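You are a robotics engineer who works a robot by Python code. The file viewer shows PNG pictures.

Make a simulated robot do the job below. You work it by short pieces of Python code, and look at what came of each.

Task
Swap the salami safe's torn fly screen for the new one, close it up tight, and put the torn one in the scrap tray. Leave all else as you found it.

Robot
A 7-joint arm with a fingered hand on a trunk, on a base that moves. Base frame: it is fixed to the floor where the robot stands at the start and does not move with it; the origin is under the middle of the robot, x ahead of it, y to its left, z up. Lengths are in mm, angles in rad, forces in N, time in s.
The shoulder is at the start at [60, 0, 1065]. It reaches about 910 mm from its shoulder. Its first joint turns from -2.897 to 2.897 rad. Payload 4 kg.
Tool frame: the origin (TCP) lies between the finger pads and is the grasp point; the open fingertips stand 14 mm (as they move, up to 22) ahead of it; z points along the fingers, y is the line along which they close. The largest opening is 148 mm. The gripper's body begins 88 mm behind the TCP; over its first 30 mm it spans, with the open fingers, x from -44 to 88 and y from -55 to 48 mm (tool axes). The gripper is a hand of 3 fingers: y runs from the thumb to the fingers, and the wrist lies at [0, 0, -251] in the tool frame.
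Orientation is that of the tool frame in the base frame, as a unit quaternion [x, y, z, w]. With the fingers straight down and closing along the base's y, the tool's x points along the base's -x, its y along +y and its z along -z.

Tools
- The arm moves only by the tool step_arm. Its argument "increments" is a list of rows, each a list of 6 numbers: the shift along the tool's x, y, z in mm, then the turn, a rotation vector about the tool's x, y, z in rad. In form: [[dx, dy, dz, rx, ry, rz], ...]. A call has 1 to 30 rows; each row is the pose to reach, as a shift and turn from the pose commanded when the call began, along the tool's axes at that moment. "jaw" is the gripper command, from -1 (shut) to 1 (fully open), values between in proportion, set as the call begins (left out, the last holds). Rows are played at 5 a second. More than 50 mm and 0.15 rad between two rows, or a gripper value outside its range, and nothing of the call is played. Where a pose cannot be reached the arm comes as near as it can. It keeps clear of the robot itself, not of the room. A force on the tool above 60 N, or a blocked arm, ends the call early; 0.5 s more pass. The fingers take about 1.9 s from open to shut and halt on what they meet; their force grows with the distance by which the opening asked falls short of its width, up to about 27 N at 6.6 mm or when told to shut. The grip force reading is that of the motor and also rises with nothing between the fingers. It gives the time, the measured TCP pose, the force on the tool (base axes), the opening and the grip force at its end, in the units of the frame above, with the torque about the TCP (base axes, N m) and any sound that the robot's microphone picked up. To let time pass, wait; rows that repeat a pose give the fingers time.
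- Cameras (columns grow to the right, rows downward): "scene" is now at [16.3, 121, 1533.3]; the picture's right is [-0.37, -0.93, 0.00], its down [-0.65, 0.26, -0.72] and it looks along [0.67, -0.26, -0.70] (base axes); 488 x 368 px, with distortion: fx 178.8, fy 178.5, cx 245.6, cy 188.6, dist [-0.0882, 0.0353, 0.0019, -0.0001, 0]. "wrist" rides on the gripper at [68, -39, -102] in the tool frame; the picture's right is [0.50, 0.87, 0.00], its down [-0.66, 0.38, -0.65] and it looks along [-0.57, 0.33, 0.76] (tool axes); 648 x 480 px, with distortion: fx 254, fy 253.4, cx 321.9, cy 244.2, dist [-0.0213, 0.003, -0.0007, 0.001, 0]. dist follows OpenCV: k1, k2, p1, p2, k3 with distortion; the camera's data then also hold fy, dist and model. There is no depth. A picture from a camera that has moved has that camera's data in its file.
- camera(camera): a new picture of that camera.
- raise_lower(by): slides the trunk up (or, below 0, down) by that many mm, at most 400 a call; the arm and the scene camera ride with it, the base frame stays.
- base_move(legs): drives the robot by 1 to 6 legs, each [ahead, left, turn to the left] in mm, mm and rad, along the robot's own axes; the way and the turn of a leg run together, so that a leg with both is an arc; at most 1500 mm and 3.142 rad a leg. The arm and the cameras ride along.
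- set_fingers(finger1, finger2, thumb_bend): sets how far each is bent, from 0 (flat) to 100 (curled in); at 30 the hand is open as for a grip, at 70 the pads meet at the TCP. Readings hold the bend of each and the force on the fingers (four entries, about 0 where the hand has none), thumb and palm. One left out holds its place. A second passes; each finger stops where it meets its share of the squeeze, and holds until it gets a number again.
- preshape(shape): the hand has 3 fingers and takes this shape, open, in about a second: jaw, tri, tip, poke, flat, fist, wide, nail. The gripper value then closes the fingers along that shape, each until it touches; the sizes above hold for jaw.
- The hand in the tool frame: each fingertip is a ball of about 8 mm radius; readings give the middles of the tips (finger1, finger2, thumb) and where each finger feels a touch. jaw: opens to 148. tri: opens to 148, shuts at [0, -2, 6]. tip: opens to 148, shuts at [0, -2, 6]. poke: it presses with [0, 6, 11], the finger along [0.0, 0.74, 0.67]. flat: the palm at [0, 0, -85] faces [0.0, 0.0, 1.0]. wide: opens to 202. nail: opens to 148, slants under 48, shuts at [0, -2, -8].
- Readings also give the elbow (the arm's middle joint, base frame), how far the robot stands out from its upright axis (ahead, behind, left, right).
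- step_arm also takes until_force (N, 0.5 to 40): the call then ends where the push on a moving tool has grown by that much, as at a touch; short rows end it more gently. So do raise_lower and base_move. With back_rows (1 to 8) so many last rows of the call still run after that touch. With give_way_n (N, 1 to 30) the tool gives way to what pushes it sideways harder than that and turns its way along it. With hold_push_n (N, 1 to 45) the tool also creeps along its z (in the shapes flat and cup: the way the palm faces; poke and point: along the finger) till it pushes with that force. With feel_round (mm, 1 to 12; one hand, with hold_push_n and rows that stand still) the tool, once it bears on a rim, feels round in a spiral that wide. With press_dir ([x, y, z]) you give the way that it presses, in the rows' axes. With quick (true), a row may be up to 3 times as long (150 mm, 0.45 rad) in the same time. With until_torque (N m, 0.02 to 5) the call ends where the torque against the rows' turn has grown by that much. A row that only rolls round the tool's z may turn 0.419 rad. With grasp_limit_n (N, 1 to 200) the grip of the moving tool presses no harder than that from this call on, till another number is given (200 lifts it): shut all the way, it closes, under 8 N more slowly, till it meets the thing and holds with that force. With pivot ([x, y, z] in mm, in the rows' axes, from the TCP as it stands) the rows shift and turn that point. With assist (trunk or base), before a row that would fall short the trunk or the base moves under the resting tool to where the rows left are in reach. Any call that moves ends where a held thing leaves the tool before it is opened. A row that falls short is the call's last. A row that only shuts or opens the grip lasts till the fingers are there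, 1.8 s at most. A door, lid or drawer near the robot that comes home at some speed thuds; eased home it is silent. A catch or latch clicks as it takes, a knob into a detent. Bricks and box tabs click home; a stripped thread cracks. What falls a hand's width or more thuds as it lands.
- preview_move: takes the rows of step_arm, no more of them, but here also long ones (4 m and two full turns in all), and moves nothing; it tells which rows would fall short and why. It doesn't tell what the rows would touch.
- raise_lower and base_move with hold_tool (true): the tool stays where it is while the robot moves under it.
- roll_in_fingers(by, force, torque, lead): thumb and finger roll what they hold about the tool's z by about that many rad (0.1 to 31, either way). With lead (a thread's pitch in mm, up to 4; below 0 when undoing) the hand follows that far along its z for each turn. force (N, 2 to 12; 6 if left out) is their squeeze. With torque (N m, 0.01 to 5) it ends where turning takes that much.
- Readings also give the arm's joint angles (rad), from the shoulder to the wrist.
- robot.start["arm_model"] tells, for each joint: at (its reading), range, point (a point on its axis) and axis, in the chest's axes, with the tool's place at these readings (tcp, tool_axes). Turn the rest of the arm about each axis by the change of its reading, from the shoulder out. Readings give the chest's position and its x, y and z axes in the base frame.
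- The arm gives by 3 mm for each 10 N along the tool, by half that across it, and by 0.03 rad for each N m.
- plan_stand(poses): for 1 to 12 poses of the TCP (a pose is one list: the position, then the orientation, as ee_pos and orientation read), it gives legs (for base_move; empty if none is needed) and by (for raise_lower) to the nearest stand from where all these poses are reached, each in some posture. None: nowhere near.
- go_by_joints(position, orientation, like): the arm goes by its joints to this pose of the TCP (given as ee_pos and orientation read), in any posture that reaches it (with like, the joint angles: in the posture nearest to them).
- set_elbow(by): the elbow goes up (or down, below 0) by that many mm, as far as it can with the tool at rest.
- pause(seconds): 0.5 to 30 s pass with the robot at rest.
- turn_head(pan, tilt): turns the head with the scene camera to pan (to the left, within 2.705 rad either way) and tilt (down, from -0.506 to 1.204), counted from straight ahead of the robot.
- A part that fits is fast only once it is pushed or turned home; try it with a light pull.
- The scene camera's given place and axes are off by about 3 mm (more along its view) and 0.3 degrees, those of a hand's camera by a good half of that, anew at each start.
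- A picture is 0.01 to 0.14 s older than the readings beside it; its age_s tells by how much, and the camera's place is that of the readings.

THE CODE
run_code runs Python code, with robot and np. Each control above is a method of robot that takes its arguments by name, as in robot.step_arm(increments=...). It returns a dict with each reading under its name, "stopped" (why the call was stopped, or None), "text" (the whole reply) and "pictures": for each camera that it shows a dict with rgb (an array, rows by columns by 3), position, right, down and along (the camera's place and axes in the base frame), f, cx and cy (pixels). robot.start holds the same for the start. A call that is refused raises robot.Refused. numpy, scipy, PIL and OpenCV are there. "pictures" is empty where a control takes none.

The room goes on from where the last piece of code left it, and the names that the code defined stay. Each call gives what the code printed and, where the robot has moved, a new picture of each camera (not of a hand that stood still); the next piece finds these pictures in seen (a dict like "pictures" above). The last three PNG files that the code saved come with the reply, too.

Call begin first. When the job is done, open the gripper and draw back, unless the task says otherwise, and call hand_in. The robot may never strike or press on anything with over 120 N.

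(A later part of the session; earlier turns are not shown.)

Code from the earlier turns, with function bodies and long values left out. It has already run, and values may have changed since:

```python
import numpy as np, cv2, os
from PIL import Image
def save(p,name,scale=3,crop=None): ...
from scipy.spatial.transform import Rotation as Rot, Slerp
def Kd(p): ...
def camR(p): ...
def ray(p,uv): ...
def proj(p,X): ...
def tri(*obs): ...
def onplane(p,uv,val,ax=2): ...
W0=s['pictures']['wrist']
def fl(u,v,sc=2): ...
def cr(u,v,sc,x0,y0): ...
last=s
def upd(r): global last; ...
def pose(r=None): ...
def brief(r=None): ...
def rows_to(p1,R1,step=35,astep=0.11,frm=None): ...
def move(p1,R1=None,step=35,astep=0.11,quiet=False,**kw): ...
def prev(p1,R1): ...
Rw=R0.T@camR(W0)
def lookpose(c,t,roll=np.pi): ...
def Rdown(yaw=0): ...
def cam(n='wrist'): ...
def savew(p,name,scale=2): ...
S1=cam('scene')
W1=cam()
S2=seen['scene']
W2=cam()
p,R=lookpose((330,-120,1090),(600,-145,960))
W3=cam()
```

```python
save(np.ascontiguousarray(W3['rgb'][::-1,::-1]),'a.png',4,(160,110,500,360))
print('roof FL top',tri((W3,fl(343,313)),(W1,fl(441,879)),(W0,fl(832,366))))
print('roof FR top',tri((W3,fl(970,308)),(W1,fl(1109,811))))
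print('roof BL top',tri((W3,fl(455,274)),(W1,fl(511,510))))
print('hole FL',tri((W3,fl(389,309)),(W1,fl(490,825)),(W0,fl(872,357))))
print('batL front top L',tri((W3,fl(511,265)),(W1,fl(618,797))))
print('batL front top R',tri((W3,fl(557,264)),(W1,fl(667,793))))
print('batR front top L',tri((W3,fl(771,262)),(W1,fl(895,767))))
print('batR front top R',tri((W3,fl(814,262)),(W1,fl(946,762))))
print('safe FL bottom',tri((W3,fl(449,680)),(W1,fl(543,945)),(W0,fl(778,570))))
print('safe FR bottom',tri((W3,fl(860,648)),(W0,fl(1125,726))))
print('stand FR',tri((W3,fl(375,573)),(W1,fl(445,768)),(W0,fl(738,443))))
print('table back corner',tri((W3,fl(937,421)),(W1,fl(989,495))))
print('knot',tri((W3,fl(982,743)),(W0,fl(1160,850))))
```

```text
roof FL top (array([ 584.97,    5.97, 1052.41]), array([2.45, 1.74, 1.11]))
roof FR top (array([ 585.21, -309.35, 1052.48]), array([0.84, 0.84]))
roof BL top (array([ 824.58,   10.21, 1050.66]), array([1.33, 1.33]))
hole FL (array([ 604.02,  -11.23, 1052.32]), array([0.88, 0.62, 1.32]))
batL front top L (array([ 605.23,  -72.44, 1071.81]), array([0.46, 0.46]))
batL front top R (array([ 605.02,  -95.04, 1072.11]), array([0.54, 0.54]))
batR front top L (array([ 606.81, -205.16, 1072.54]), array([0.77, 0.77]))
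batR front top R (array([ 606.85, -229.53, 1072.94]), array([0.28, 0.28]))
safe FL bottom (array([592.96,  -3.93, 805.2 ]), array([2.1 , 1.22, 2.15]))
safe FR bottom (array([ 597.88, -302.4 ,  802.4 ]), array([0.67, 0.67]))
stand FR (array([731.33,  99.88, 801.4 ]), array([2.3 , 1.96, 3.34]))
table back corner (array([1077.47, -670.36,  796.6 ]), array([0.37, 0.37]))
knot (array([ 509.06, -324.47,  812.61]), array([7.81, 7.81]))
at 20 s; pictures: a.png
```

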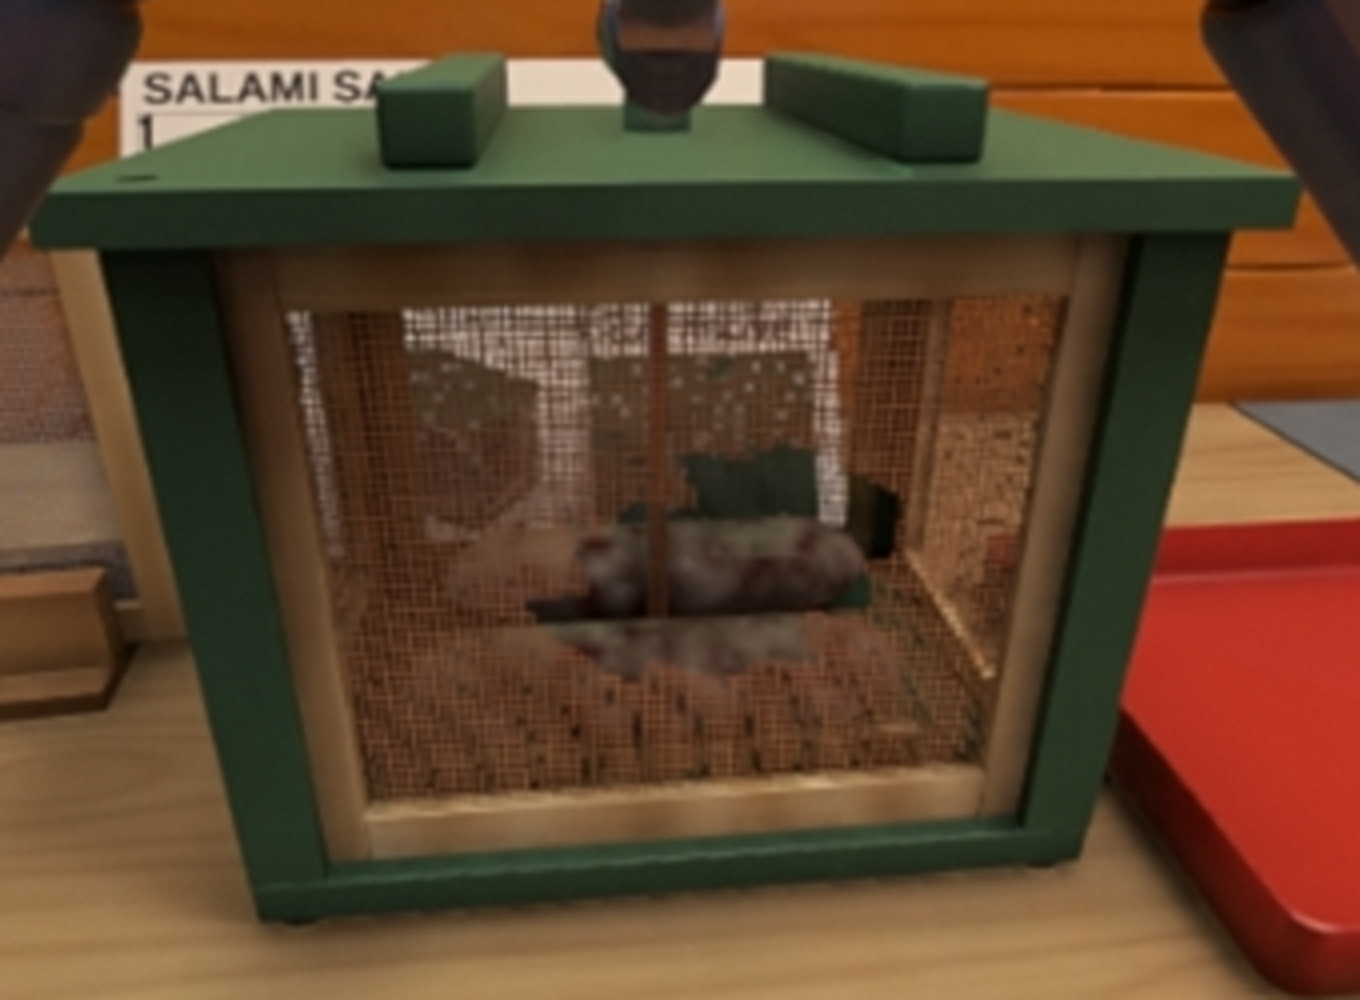

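```python
p,R=pose()
move([400,-125,1100],R); move([420,-100,1280],R)
r=upd(robot.base_move(legs=[[190,0,0]])); brief(); print(r['robot x, y, heading'])
p,R=lookpose((780,-50,1290),(980,-60,980)); print(p,R[:,2]); prev(p,R)
```

```text
t 21.5 pos [ 403.9 -124.7 1102.5] z [ 0.39 -0.04 -0.92] y [0.54 0.82 0.2 ] F [-0.4, 0.3, 0.0] T [0.02, 0.01, 0.0] w 201.2 g 0.0 stop None
t 23.2 pos [ 418.1 -103.2 1279.5] z [ 0.39 -0.04 -0.92] y [0.54 0.82 0.19] F [-0.6, -0.4, -0.6] T [-0.04, -0.02, 0.01] w 201.2 g 0.2 stop None
t 25.3 pos [ 613.1 -104.1 1280.4] z [ 0.39 -0.04 -0.92] y [0.54 0.82 0.2 ] F [0.6, 0.3, -0.7] T [-0.01, 0.01, 0.02] w 201.2 g 0.0 stop None
[193.1, -2.5, 0.0]
[ 842.97  -52.47 1177.47] [-0.14  0.01 -0.99]
would fall short: row 3 (row 3: joint 6 at its end (1 is at the shoulder); short by 17.0 mm and 0.035 rad; no clear posture reaches the last pose from here; it does with the base 100.0 mm ahead and 0.0 to the left; it does with the tool turned by [0.105, -0.506, -0.017] rad about the base axes; with assist the robot looks for a place from which the rows are in reach)
fingertips at the last pose, as now bent (base frame): [[794.0, 46.0, 1195.0], [952.0, -57.0, 1173.0], [786.0, -144.0, 1198.0]]
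at 25 s; pictures: scene, wrist
```

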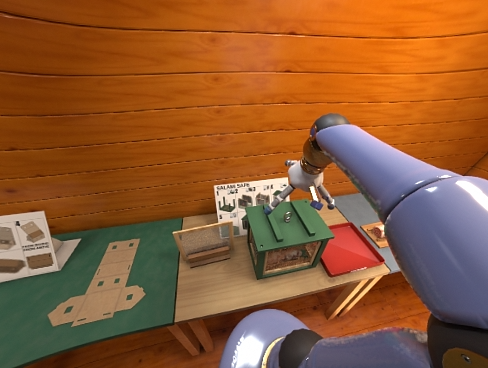

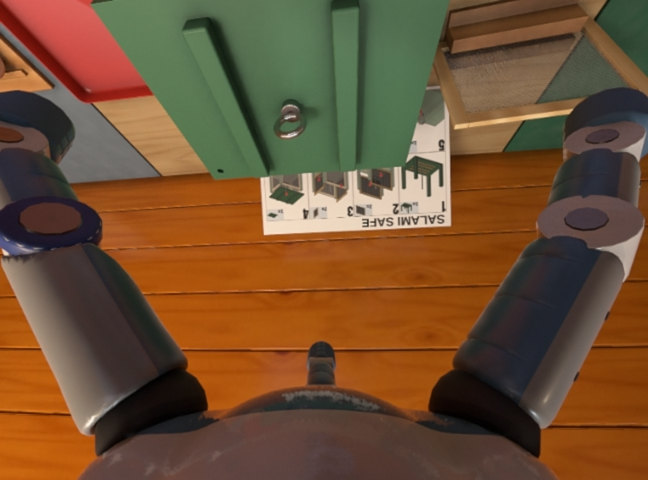

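```python
W4=seen['wrist']
p,R=lookpose((800,-50,1240),(1000,-60,1085)); print(p,R[:,2]); prev(p,R)
```

```text
[ 896.73  -54.16 1154.79] [ 0.2  -0.01 -0.98]
every row is in reach
fingertips at the last pose, as now bent (base frame): [[845.0, 44.0, 1154.0], [1001.0, -58.0, 1187.0], [835.0, -145.0, 1157.0]]
at 25 s; pictures: scene, wrist
```

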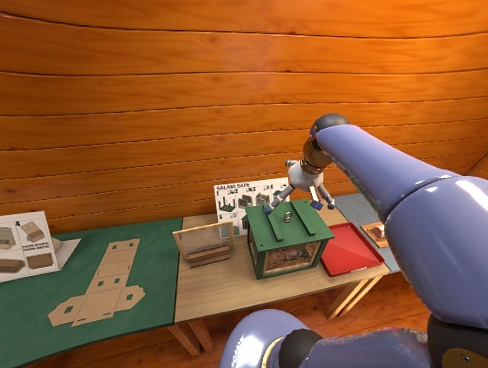

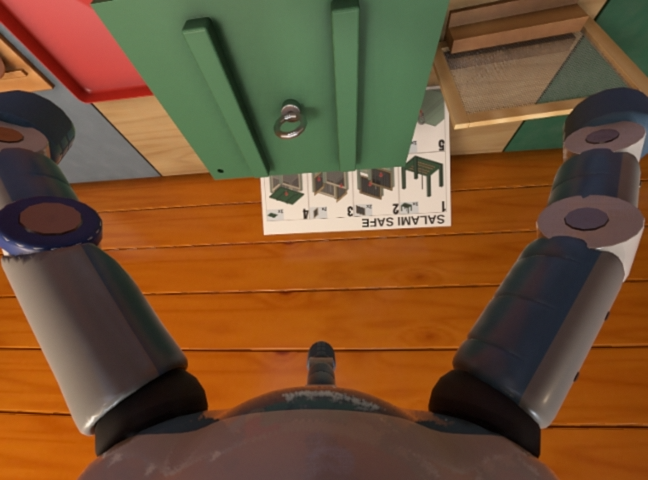

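```python
p,R=lookpose((780,-50,1230),(980,-60,1075))
move([700,-80,1230],R)
move(p,R)
W5=cam(); savew(W5,'a.png',2)
save(np.ascontiguousarray(W5['rgb'][::-1,::-1]),'b.png',4,(130,260,520,480))
```

```text
t 26.7 pos [ 699.4  -79.  1230.1] z [ 0.2  -0.01 -0.98] y [0.53 0.84 0.1 ] F [-0.3, 0.1, 0.8] T [0.02, 0.01, 0.0] w 201.2 g 0.0 stop None
t 29.0 pos [ 877.   -52.9 1145.6] z [ 0.2  -0.01 -0.98] y [0.53 0.84 0.1 ] F [0.3, -0.4, 0.1] T [-0.01, 0.04, -0.04] w 201.2 g 0.1 stop None
at 29 s; pictures: scene, wrist, a.png, b.png
```

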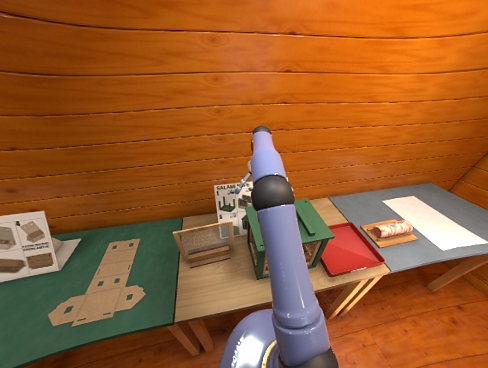

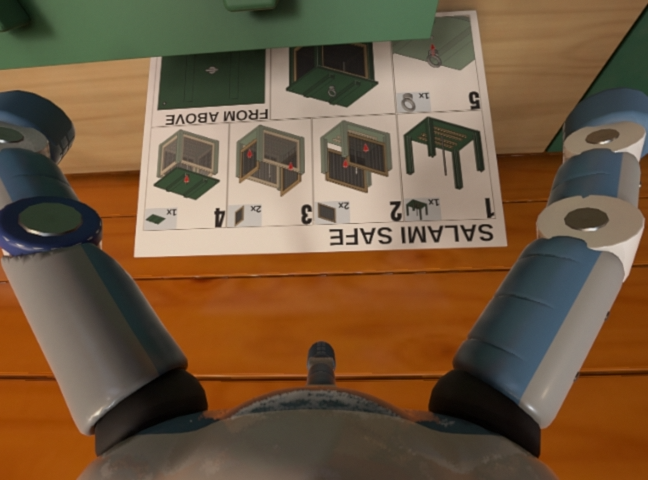

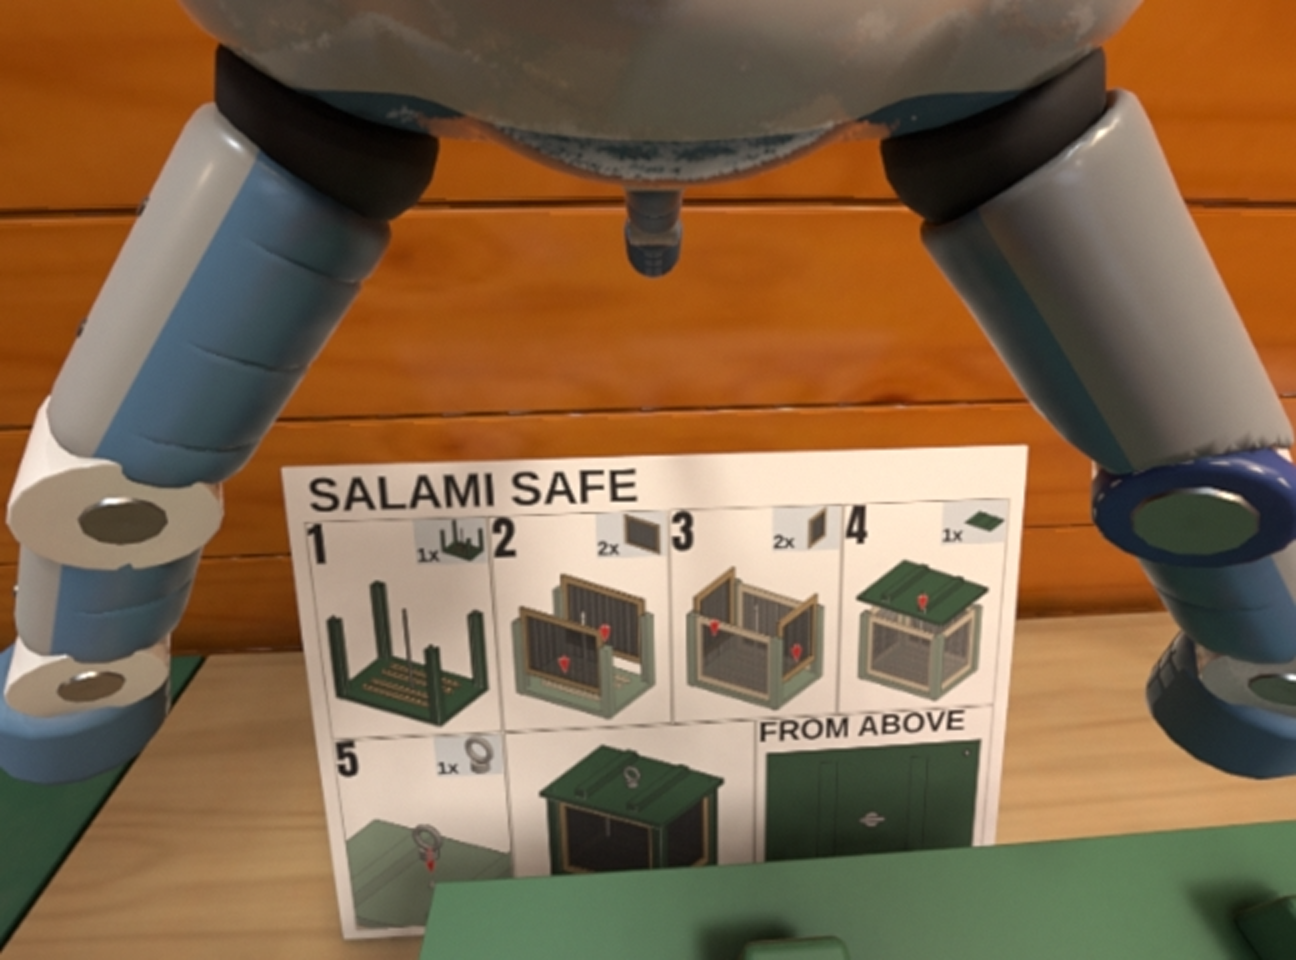

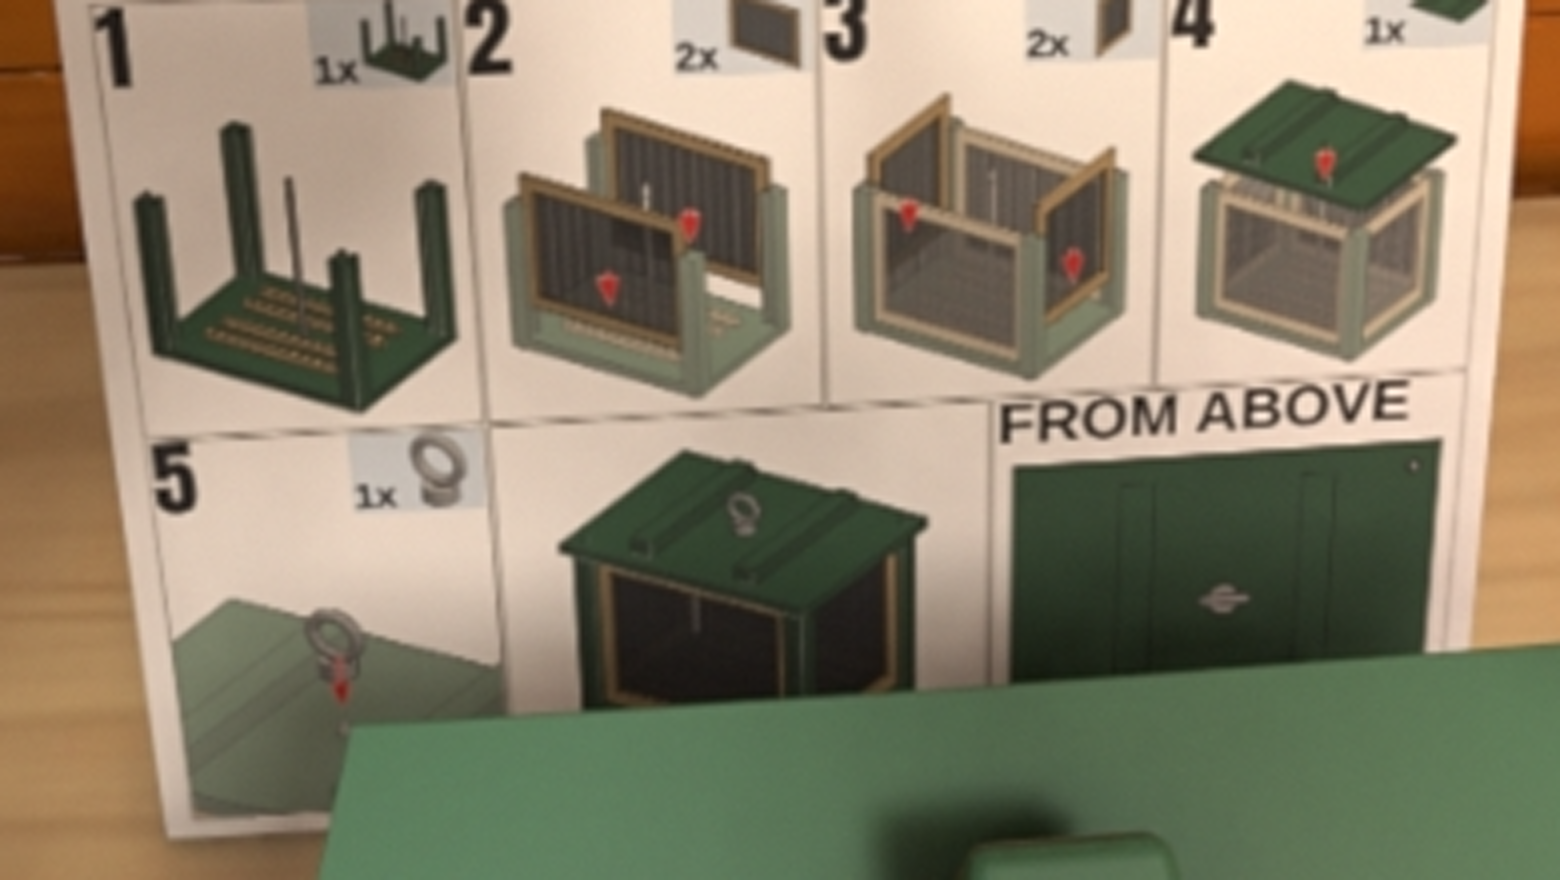

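```python
views={}
def snap(name):
    r=robot.camera(camera='wrist'); p=r['pictures']['wrist']; p['tool']=pose(r if 'ee_pos' in r else last); views[name]=p; return p
move([760,-100,1230],Rdown(-0.52))
move([690,-151,1170],Rdown(-0.52)); upd(robot.pause(seconds=0.5)); print(last['joint angles']); savew(snap('r1'),'a.png',2)
move([704,-151,1170],Rdown(-2.09)); upd(robot.pause(seconds=0.5)); print(last['joint angles']); savew(snap('r2'),'b.png',2)
move([704,-151,1170],Rdown(-3.66)); upd(robot.pause(seconds=0.5)); print(last['joint angles']); savew(snap('r3'),'c.png',2)
print(robot.camera(camera='wrist').keys())
```

```text
t 30.5 pos [ 760.  -102.8 1231.3] z [ 0.01  0.   -1.  ] y [0.49 0.87 0.01] F [-0.6, 0.8, 0.5] T [0.02, -0.01, -0.04] w 201.2 g 0.1 stop None
t 31.6 pos [ 689.4 -149.2 1170.4] z [-0. -0. -1.] y [ 0.49  0.87 -0.  ] F [-0.8, 0.3, -0.1] T [0.01, 0.01, -0.01] w 201.2 g 0.0 stop None
[-0.058, 0.344, -0.51, 1.491, 0.166, 1.353, -1.517]
t 35.4 pos [ 702.8 -151.3 1167.3] z [-0.  0. -1.] y [ 0.87 -0.5  -0.  ] F [0.5, -0.2, -0.1] T [0.01, -0.01, 0.03] w 201.2 g 0.1 stop None
[-0.23, 0.45, -0.789, 1.435, 0.318, 1.389, -0.049]
t 39.3 pos [ 705.8 -151.7 1169.3] z [ 0. -0. -1.] y [-0.5  -0.86  0.  ] F [0.6, -0.3, -0.5] T [0.02, -0.02, 0.02] w 201.2 g 0.1 stop None
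[-0.41, 0.585, -1.143, 1.419, 0.532, 1.471, 1.374]
dict_keys(['stopped', 'text', 'taken', 'pictures'])
at 40 s; pictures: scene, wrist, a.png, b.png, c.png
```

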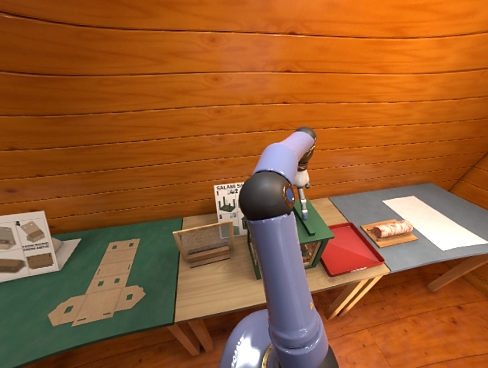

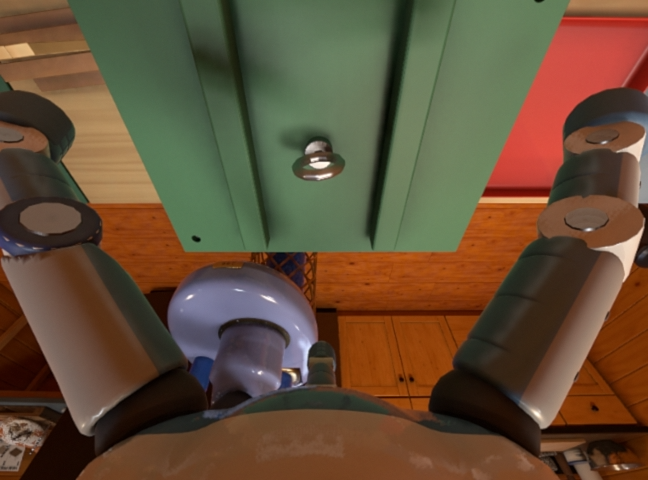

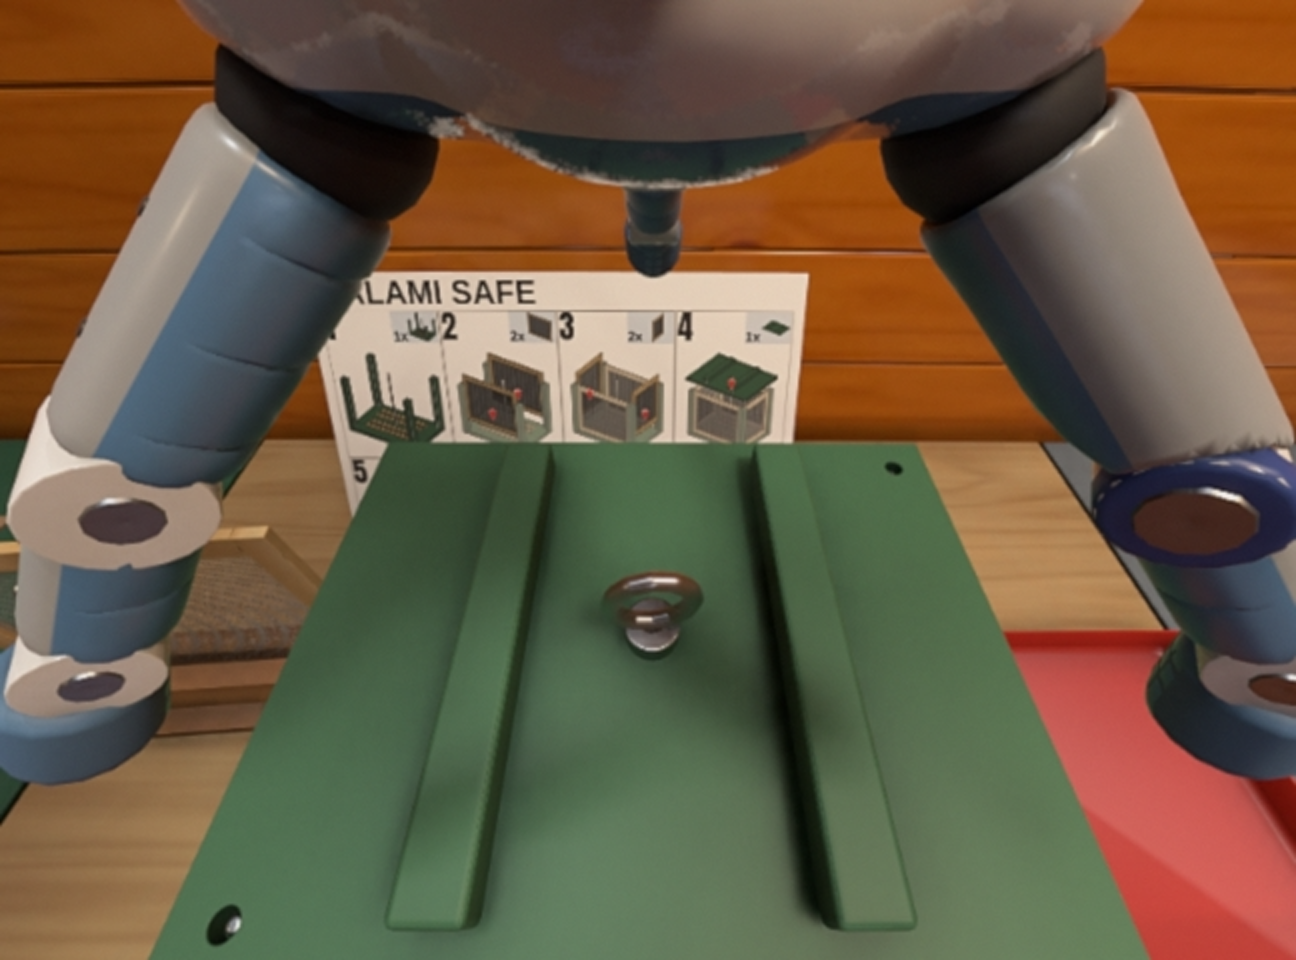

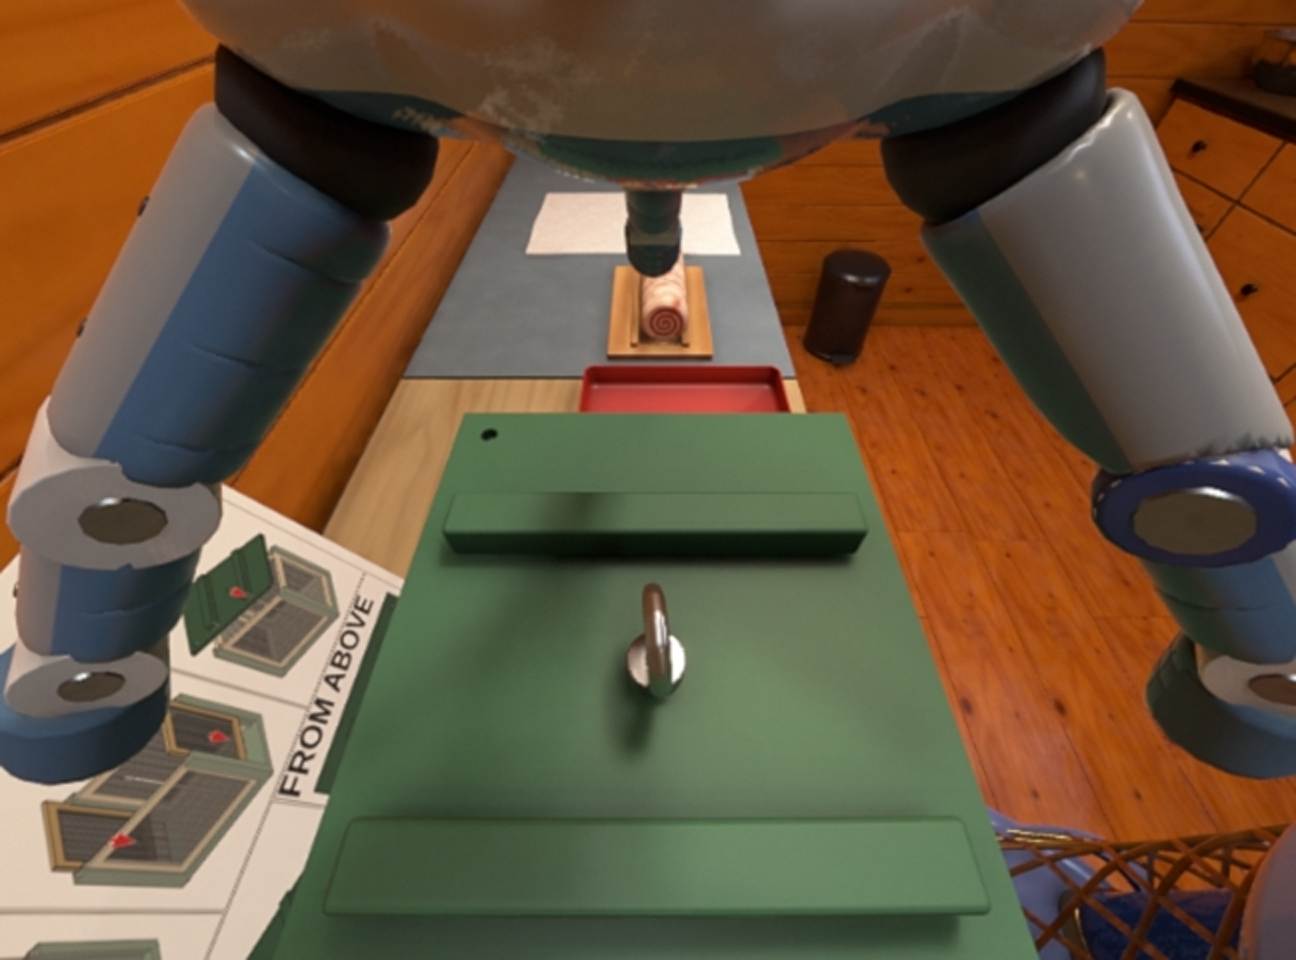

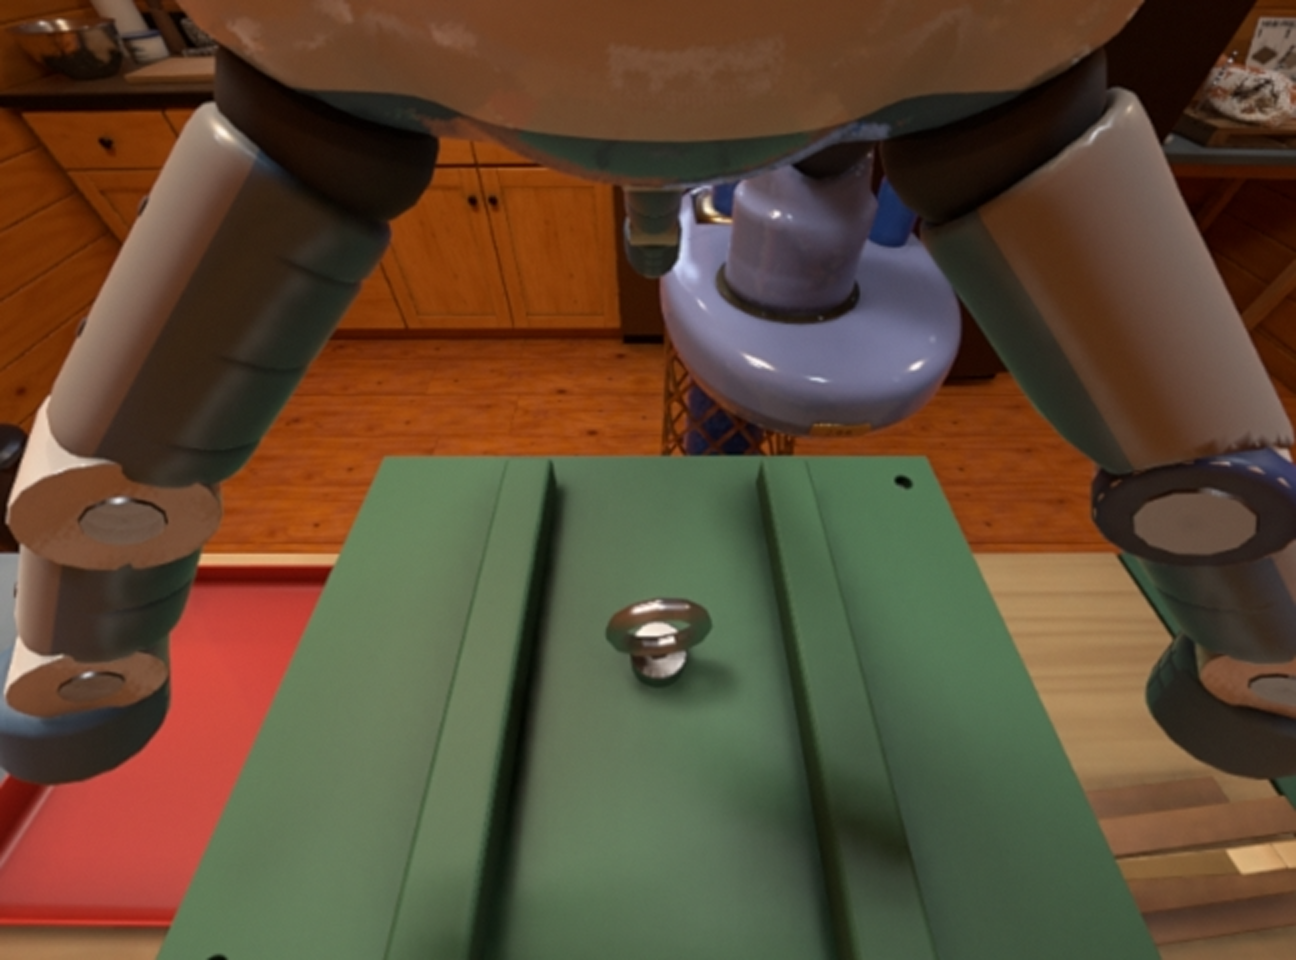

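```python
def still():
    return upd(robot.pause(seconds=0.5))
move([760,-151,1250],Rdown(-3.66)); still(); snap('h3')
move([704,-60,1250],Rdown(-2.09)); still(); snap('h2')
move([640,-151,1250],Rdown(-0.52)); still(); snap('h1')
move([704,-240,1250],Rdown(0.9)); still(); snap('h4'); print(last['joint angles'])
def flip(p): return np.ascontiguousarray(p['rgb'][::-1,::-1])
Image.fromarray(np.vstack([np.hstack([flip(views['h1']),flip(views['h2'])]),np.hstack([flip(views['h3']),flip(views['h4'])])])).save('a.png')
move([640,-151,1250],Rdown(-0.52))
p,R=lookpose((560,-151,1150),(704,-151,1140)); print(p,R[:,2]); prev(p,R)
```

```text
t 40.9 pos [ 756.5 -149.8 1250.3] z [-0.  0. -1.] y [-0.49 -0.87  0.  ] F [0.3, -0.3, -0.4] T [0.02, 0.01, 0.02] w 201.2 g 0.0 stop None
t 45.5 pos [ 706.9  -61.1 1247.8] z [ 0. -0. -1.] y [ 0.87 -0.49  0.  ] F [0.2, 0.2, 0.1] T [0.02, 0.02, -0.01] w 201.2 g 0.1 stop None
t 49.4 pos [ 638.6 -149.8 1251.2] z [ 0.  0. -1.] y [0.49 0.87 0.  ] F [-1.3, -0.3, 0.6] T [0.01, 0.01, -0.03] w 201.2 g 0.0 stop None
t 53.0 pos [ 706.7 -240.8 1249.8] z [ 0.  0. -1.] y [-0.78  0.62  0.  ] F [1.0, 0.6, 0.4] T [0.0, -0.01, 0.04] w 201.2 g 0.1 stop None
[0.363, 0.513, -0.232, 0.951, 0.115, 1.688, -3.021]
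t 56.4 pos [ 636.7 -149.6 1251.1] z [ 0.  0. -1.] y [0.5  0.87 0.  ] F [0.4, -0.3, 0.3] T [-0.01, 0.01, -0.03] w 201.2 g 0.2 stop None
[ 687.84 -150.32 1132.98] [ 0.71  0.   -0.7 ]
every row is in reach
fingertips at the last pose, as now bent (base frame): [[641.0, -56.0, 1100.0], [758.0, -150.0, 1218.0], [640.0, -246.0, 1104.0]]
at 56 s; pictures: scene, wrist, a.png
```

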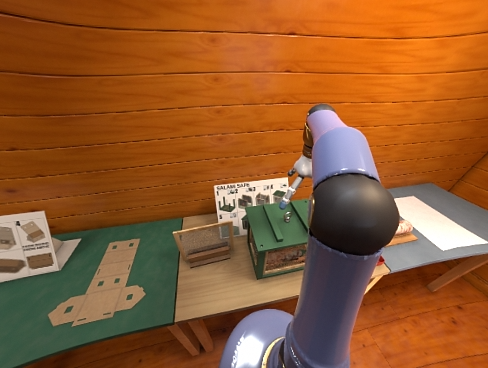

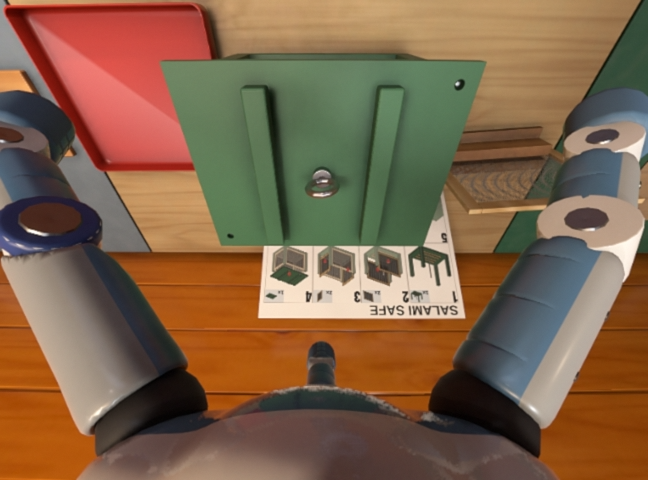

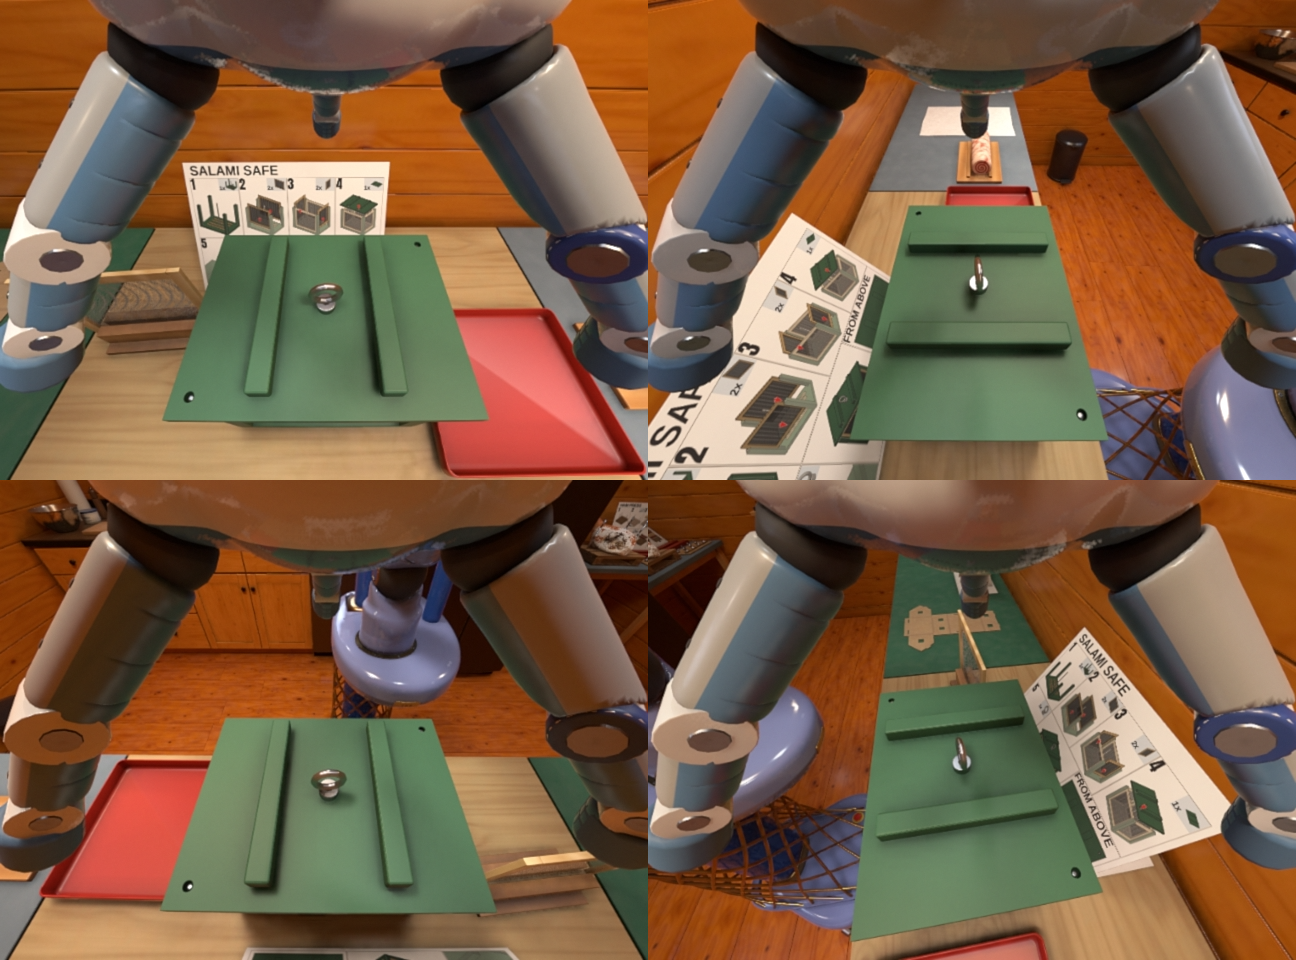

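```python
from scipy.ndimage import map_coordinates, gaussian_filter
from scipy.optimize import least_squares
def edgepts(p,A,B,n=30,w=4,t0=0.05,t1=0.95,sig=0.7,thr=4):
    im=gaussian_filter(p['rgb'].astype(float),(sig,sig,0))
    A=np.array(A,float);B=np.array(B,float);out=[]
    for t in np.linspace(t0,t1,n):
        X=A+(B-A)*t
        if ((X-p['position'])@camR(p))[2]<20: continue
        u=proj(p,[X,X+(B-A)*0.01]);d=u[1]-u[0];d/=np.linalg.norm(d);nn=np.array([-d[1],d[0]])
        if not(w+2<u[0,0]<im.shape[1]-w-2 and w+2<u[0,1]<im.shape[0]-w-2): continue
        ss=np.arange(-w,w+.01,0.25);pr=0
        for k in(-1,0,1):
            q=u[0]+np.outer(ss,nn)+k*d
            pr=pr+np.stack([map_coordinates(im[...,c],[q[:,1],q[:,0]],order=1) for c in range(3)],1)/3
        g=np.linalg.norm(pr[4:]-pr[:-4],axis=1);i=np.argmax(g)
        if g[i]<thr or i<2 or i>len(g)-3: continue
        lo=max(0,i-4);hi=min(len(g),i+5);ww=np.maximum(g[lo:hi]-0.5*g[i],0)
        out.append(u[0]+nn*(ss[2:-2][lo:hi]@ww/ww.sum()))
    return np.array(out).reshape(-1,2)
def corr(p,he):
    q=dict(p);Rc=camR(p);R2=Rc@Rot.from_rotvec(he[3:]).as_matrix()
    q['position']=np.array(p['position'])+Rc@he[:3];q['right'],q['down'],q['along']=R2.T;return q
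def nrays(p,uv):
    K,d=Kd(p);n=cv2.undistortPointsIter(np.array(uv,float).reshape(-1,1,2),K,d,None,None,(3,50,1e-9))[:,0]
    return np.c_[n,np.ones(len(n))]
def lineres(p,nr,A,B):
    Rc=camR(p);a=(A-p['position'])@Rc;b=(B-p['position'])@Rc;l=np.cross(a,b)
    return nr@l/np.hypot(l[0],l[1])*p['f']
def rect(x):
    cx,cy,z,yaw,L,Wd=x[:6];c,s_=np.cos(yaw),np.sin(yaw)
    return [np.array([cx+c*a*L/2-s_*b*Wd/2,cy+s_*a*L/2+c*b*Wd/2,z]) for a,b in[(-1,1),(-1,-1),(1,-1),(1,1)]]
x=np.r_[705,-151,1052,0,240,318,np.zeros(6)]
names=['r1','r2','r3','h1','h2','h3','h4']
for it in range(2):
    obs=[];C=rect(x)
    for nme in names:
        p=corr(views[nme],x[6:])
        for e in range(4):
            A,B=C[e],C[(e+1)%4];mid=(A+B)/2;outw=mid-np.r_[x[:3]]
            if (p['position']-mid)@outw>0: continue
            pts=edgepts(p,A,B,w=5 if it==0 else 3,thr=10)
            if len(pts)>3: obs.append((nme,e,nrays(p,pts)))
    def res(x):
        C=rect(x);ps={n:corr(views[n],x[6:]) for n in names}
        return np.concatenate([lineres(ps[n],nr,C[e],C[(e+1)%4]) for n,e,nr in obs]+[x[6:9]/1.5,x[9:]/0.004])
    o=least_squares(res,x,loss='soft_l1',f_scale=0.3);x=o.x
    print(x[:6],x[3],x[6:9],np.degrees(x[9:]),np.median(abs(o.fun)))
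C=rect(x)
for n,e,nr in obs: print(n,e,len(nr),round(float(np.median(lineres(corr(views[n],x[6:]),nr,C[e],C[(e+1)%4]))),2),end=' | ')
roof0=x[:6].copy();HE=x[6:].copy()
print()
for n in names:
    p=views[n];tp,tR=p['tool'];print(n,tR.T@(p['position']-tp),tp)
```

```text
[ 703.18 -149.68 1052.41   -0.    239.75  319.27] -0.004094015111928293 [-0.52 -1.38 -1.04] [-0.11  0.13  0.46] 0.20546166954105102
[ 703.2  -149.65 1052.88   -0.    239.5   318.84] -0.0030026081798315775 [-0.6  -1.14 -0.97] [-0.11  0.16  0.41] 0.21113955761949715
r1 1 29 0.0 | r1 2 30 0.23 | r1 3 29 -0.59 | r2 0 24 -0.02 | r2 1 30 0.4 | r2 2 22 0.54 | r3 0 30 0.51 | r3 1 28 0.07 | r3 3 28 -0.03 | h1 1 30 0.09 | h1 2 30 -0.97 | h1 3 29 0.02 | h2 0 30 -0.21 | h2 1 30 -0.38 | h2 2 29 -0.01 | h3 0 30 -0.28 | h3 1 30 -0.18 | h3 3 30 0.26 | h4 0 29 0.22 | h4 2 30 -0.13 | h4 3 30 0.29 | 
r1 [  66.92  -40.   -101.81] [ 689.6 -149.3 1170.7]
r2 [  67.89  -37.41 -102.8 ] [ 702.8 -151.6 1167.3]
r3 [  66.35  -38.68 -103.1 ] [ 705.8 -151.8 1169.3]
h1 [  66.49  -40.03 -103.49] [ 638.9 -149.5 1251.2]
h2 [  68.06  -38.75 -103.14] [ 706.9  -61.1 1247.9]
h3 [  69.88  -39.15 -102.2 ] [ 756.2 -150.3 1250.3]
h4 [  67.79  -37.41 -102.12] [ 707.  -241.3 1250. ]
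at 56 s; pictures: none, as the robot has not moved
```

```python
for n in names:
    p=views[n];tp,tR=p['tool'];print(n,np.degrees(Rot.from_matrix((tR.T@camR(p))@Rw.T).as_rotvec()), np.degrees(Rot.from_matrix(tR@Rdown({'r1':-.52,'r2':-2.09,'r3':-3.66,'h1':-.52,'h2':-2.09,'h3':-3.66,'h4':.9}[n]).T).as_rotvec()))
p,R=lookpose((560,-151,1150),(704,-151,1140))
move(p+[-30,0,60],R); move(p,R); still(); savew(snap('low1'),'a.png',2)
save(flip(views['low1']),'b.png',8,(264,240,394,380))
```

```text
r1 [-0.14 -0.23 -0.06] [-0.08  0.14  0.14]
r2 [-0.18 -0.18 -0.11] [0.   0.   0.01]
r3 [-0.03 -0.09 -0.18] [ 0.    0.   -0.32]
h1 [ 0.04 -0.03 -0.05] [ 0.22 -0.06 -0.  ]
h2 [-0.15 -0.13 -0.22] [-0.1  -0.06  0.16]
h3 [-0.1  -0.12 -0.09] [0.   0.   0.16]
h4 [-0.09 -0.03 -0.04] [ 0.15 -0.05 -0.13]
t 58.4 pos [ 658.6 -151.9 1191.6] z [ 0.71 -0.   -0.7 ] y [0.35 0.87 0.35] F [0.1, 0.0, 0.9] T [-0.03, 0.01, 0.05] w 201.2 g 0.1 stop None
t 59.2 pos [ 687.3 -149.4 1131. ] z [ 0.71  0.   -0.7 ] y [0.35 0.87 0.36] F [0.2, 0.5, 0.1] T [0.01, 0.0, -0.02] w 201.2 g 0.2 stop None
at 60 s; pictures: scene, wrist, a.png, b.png
```

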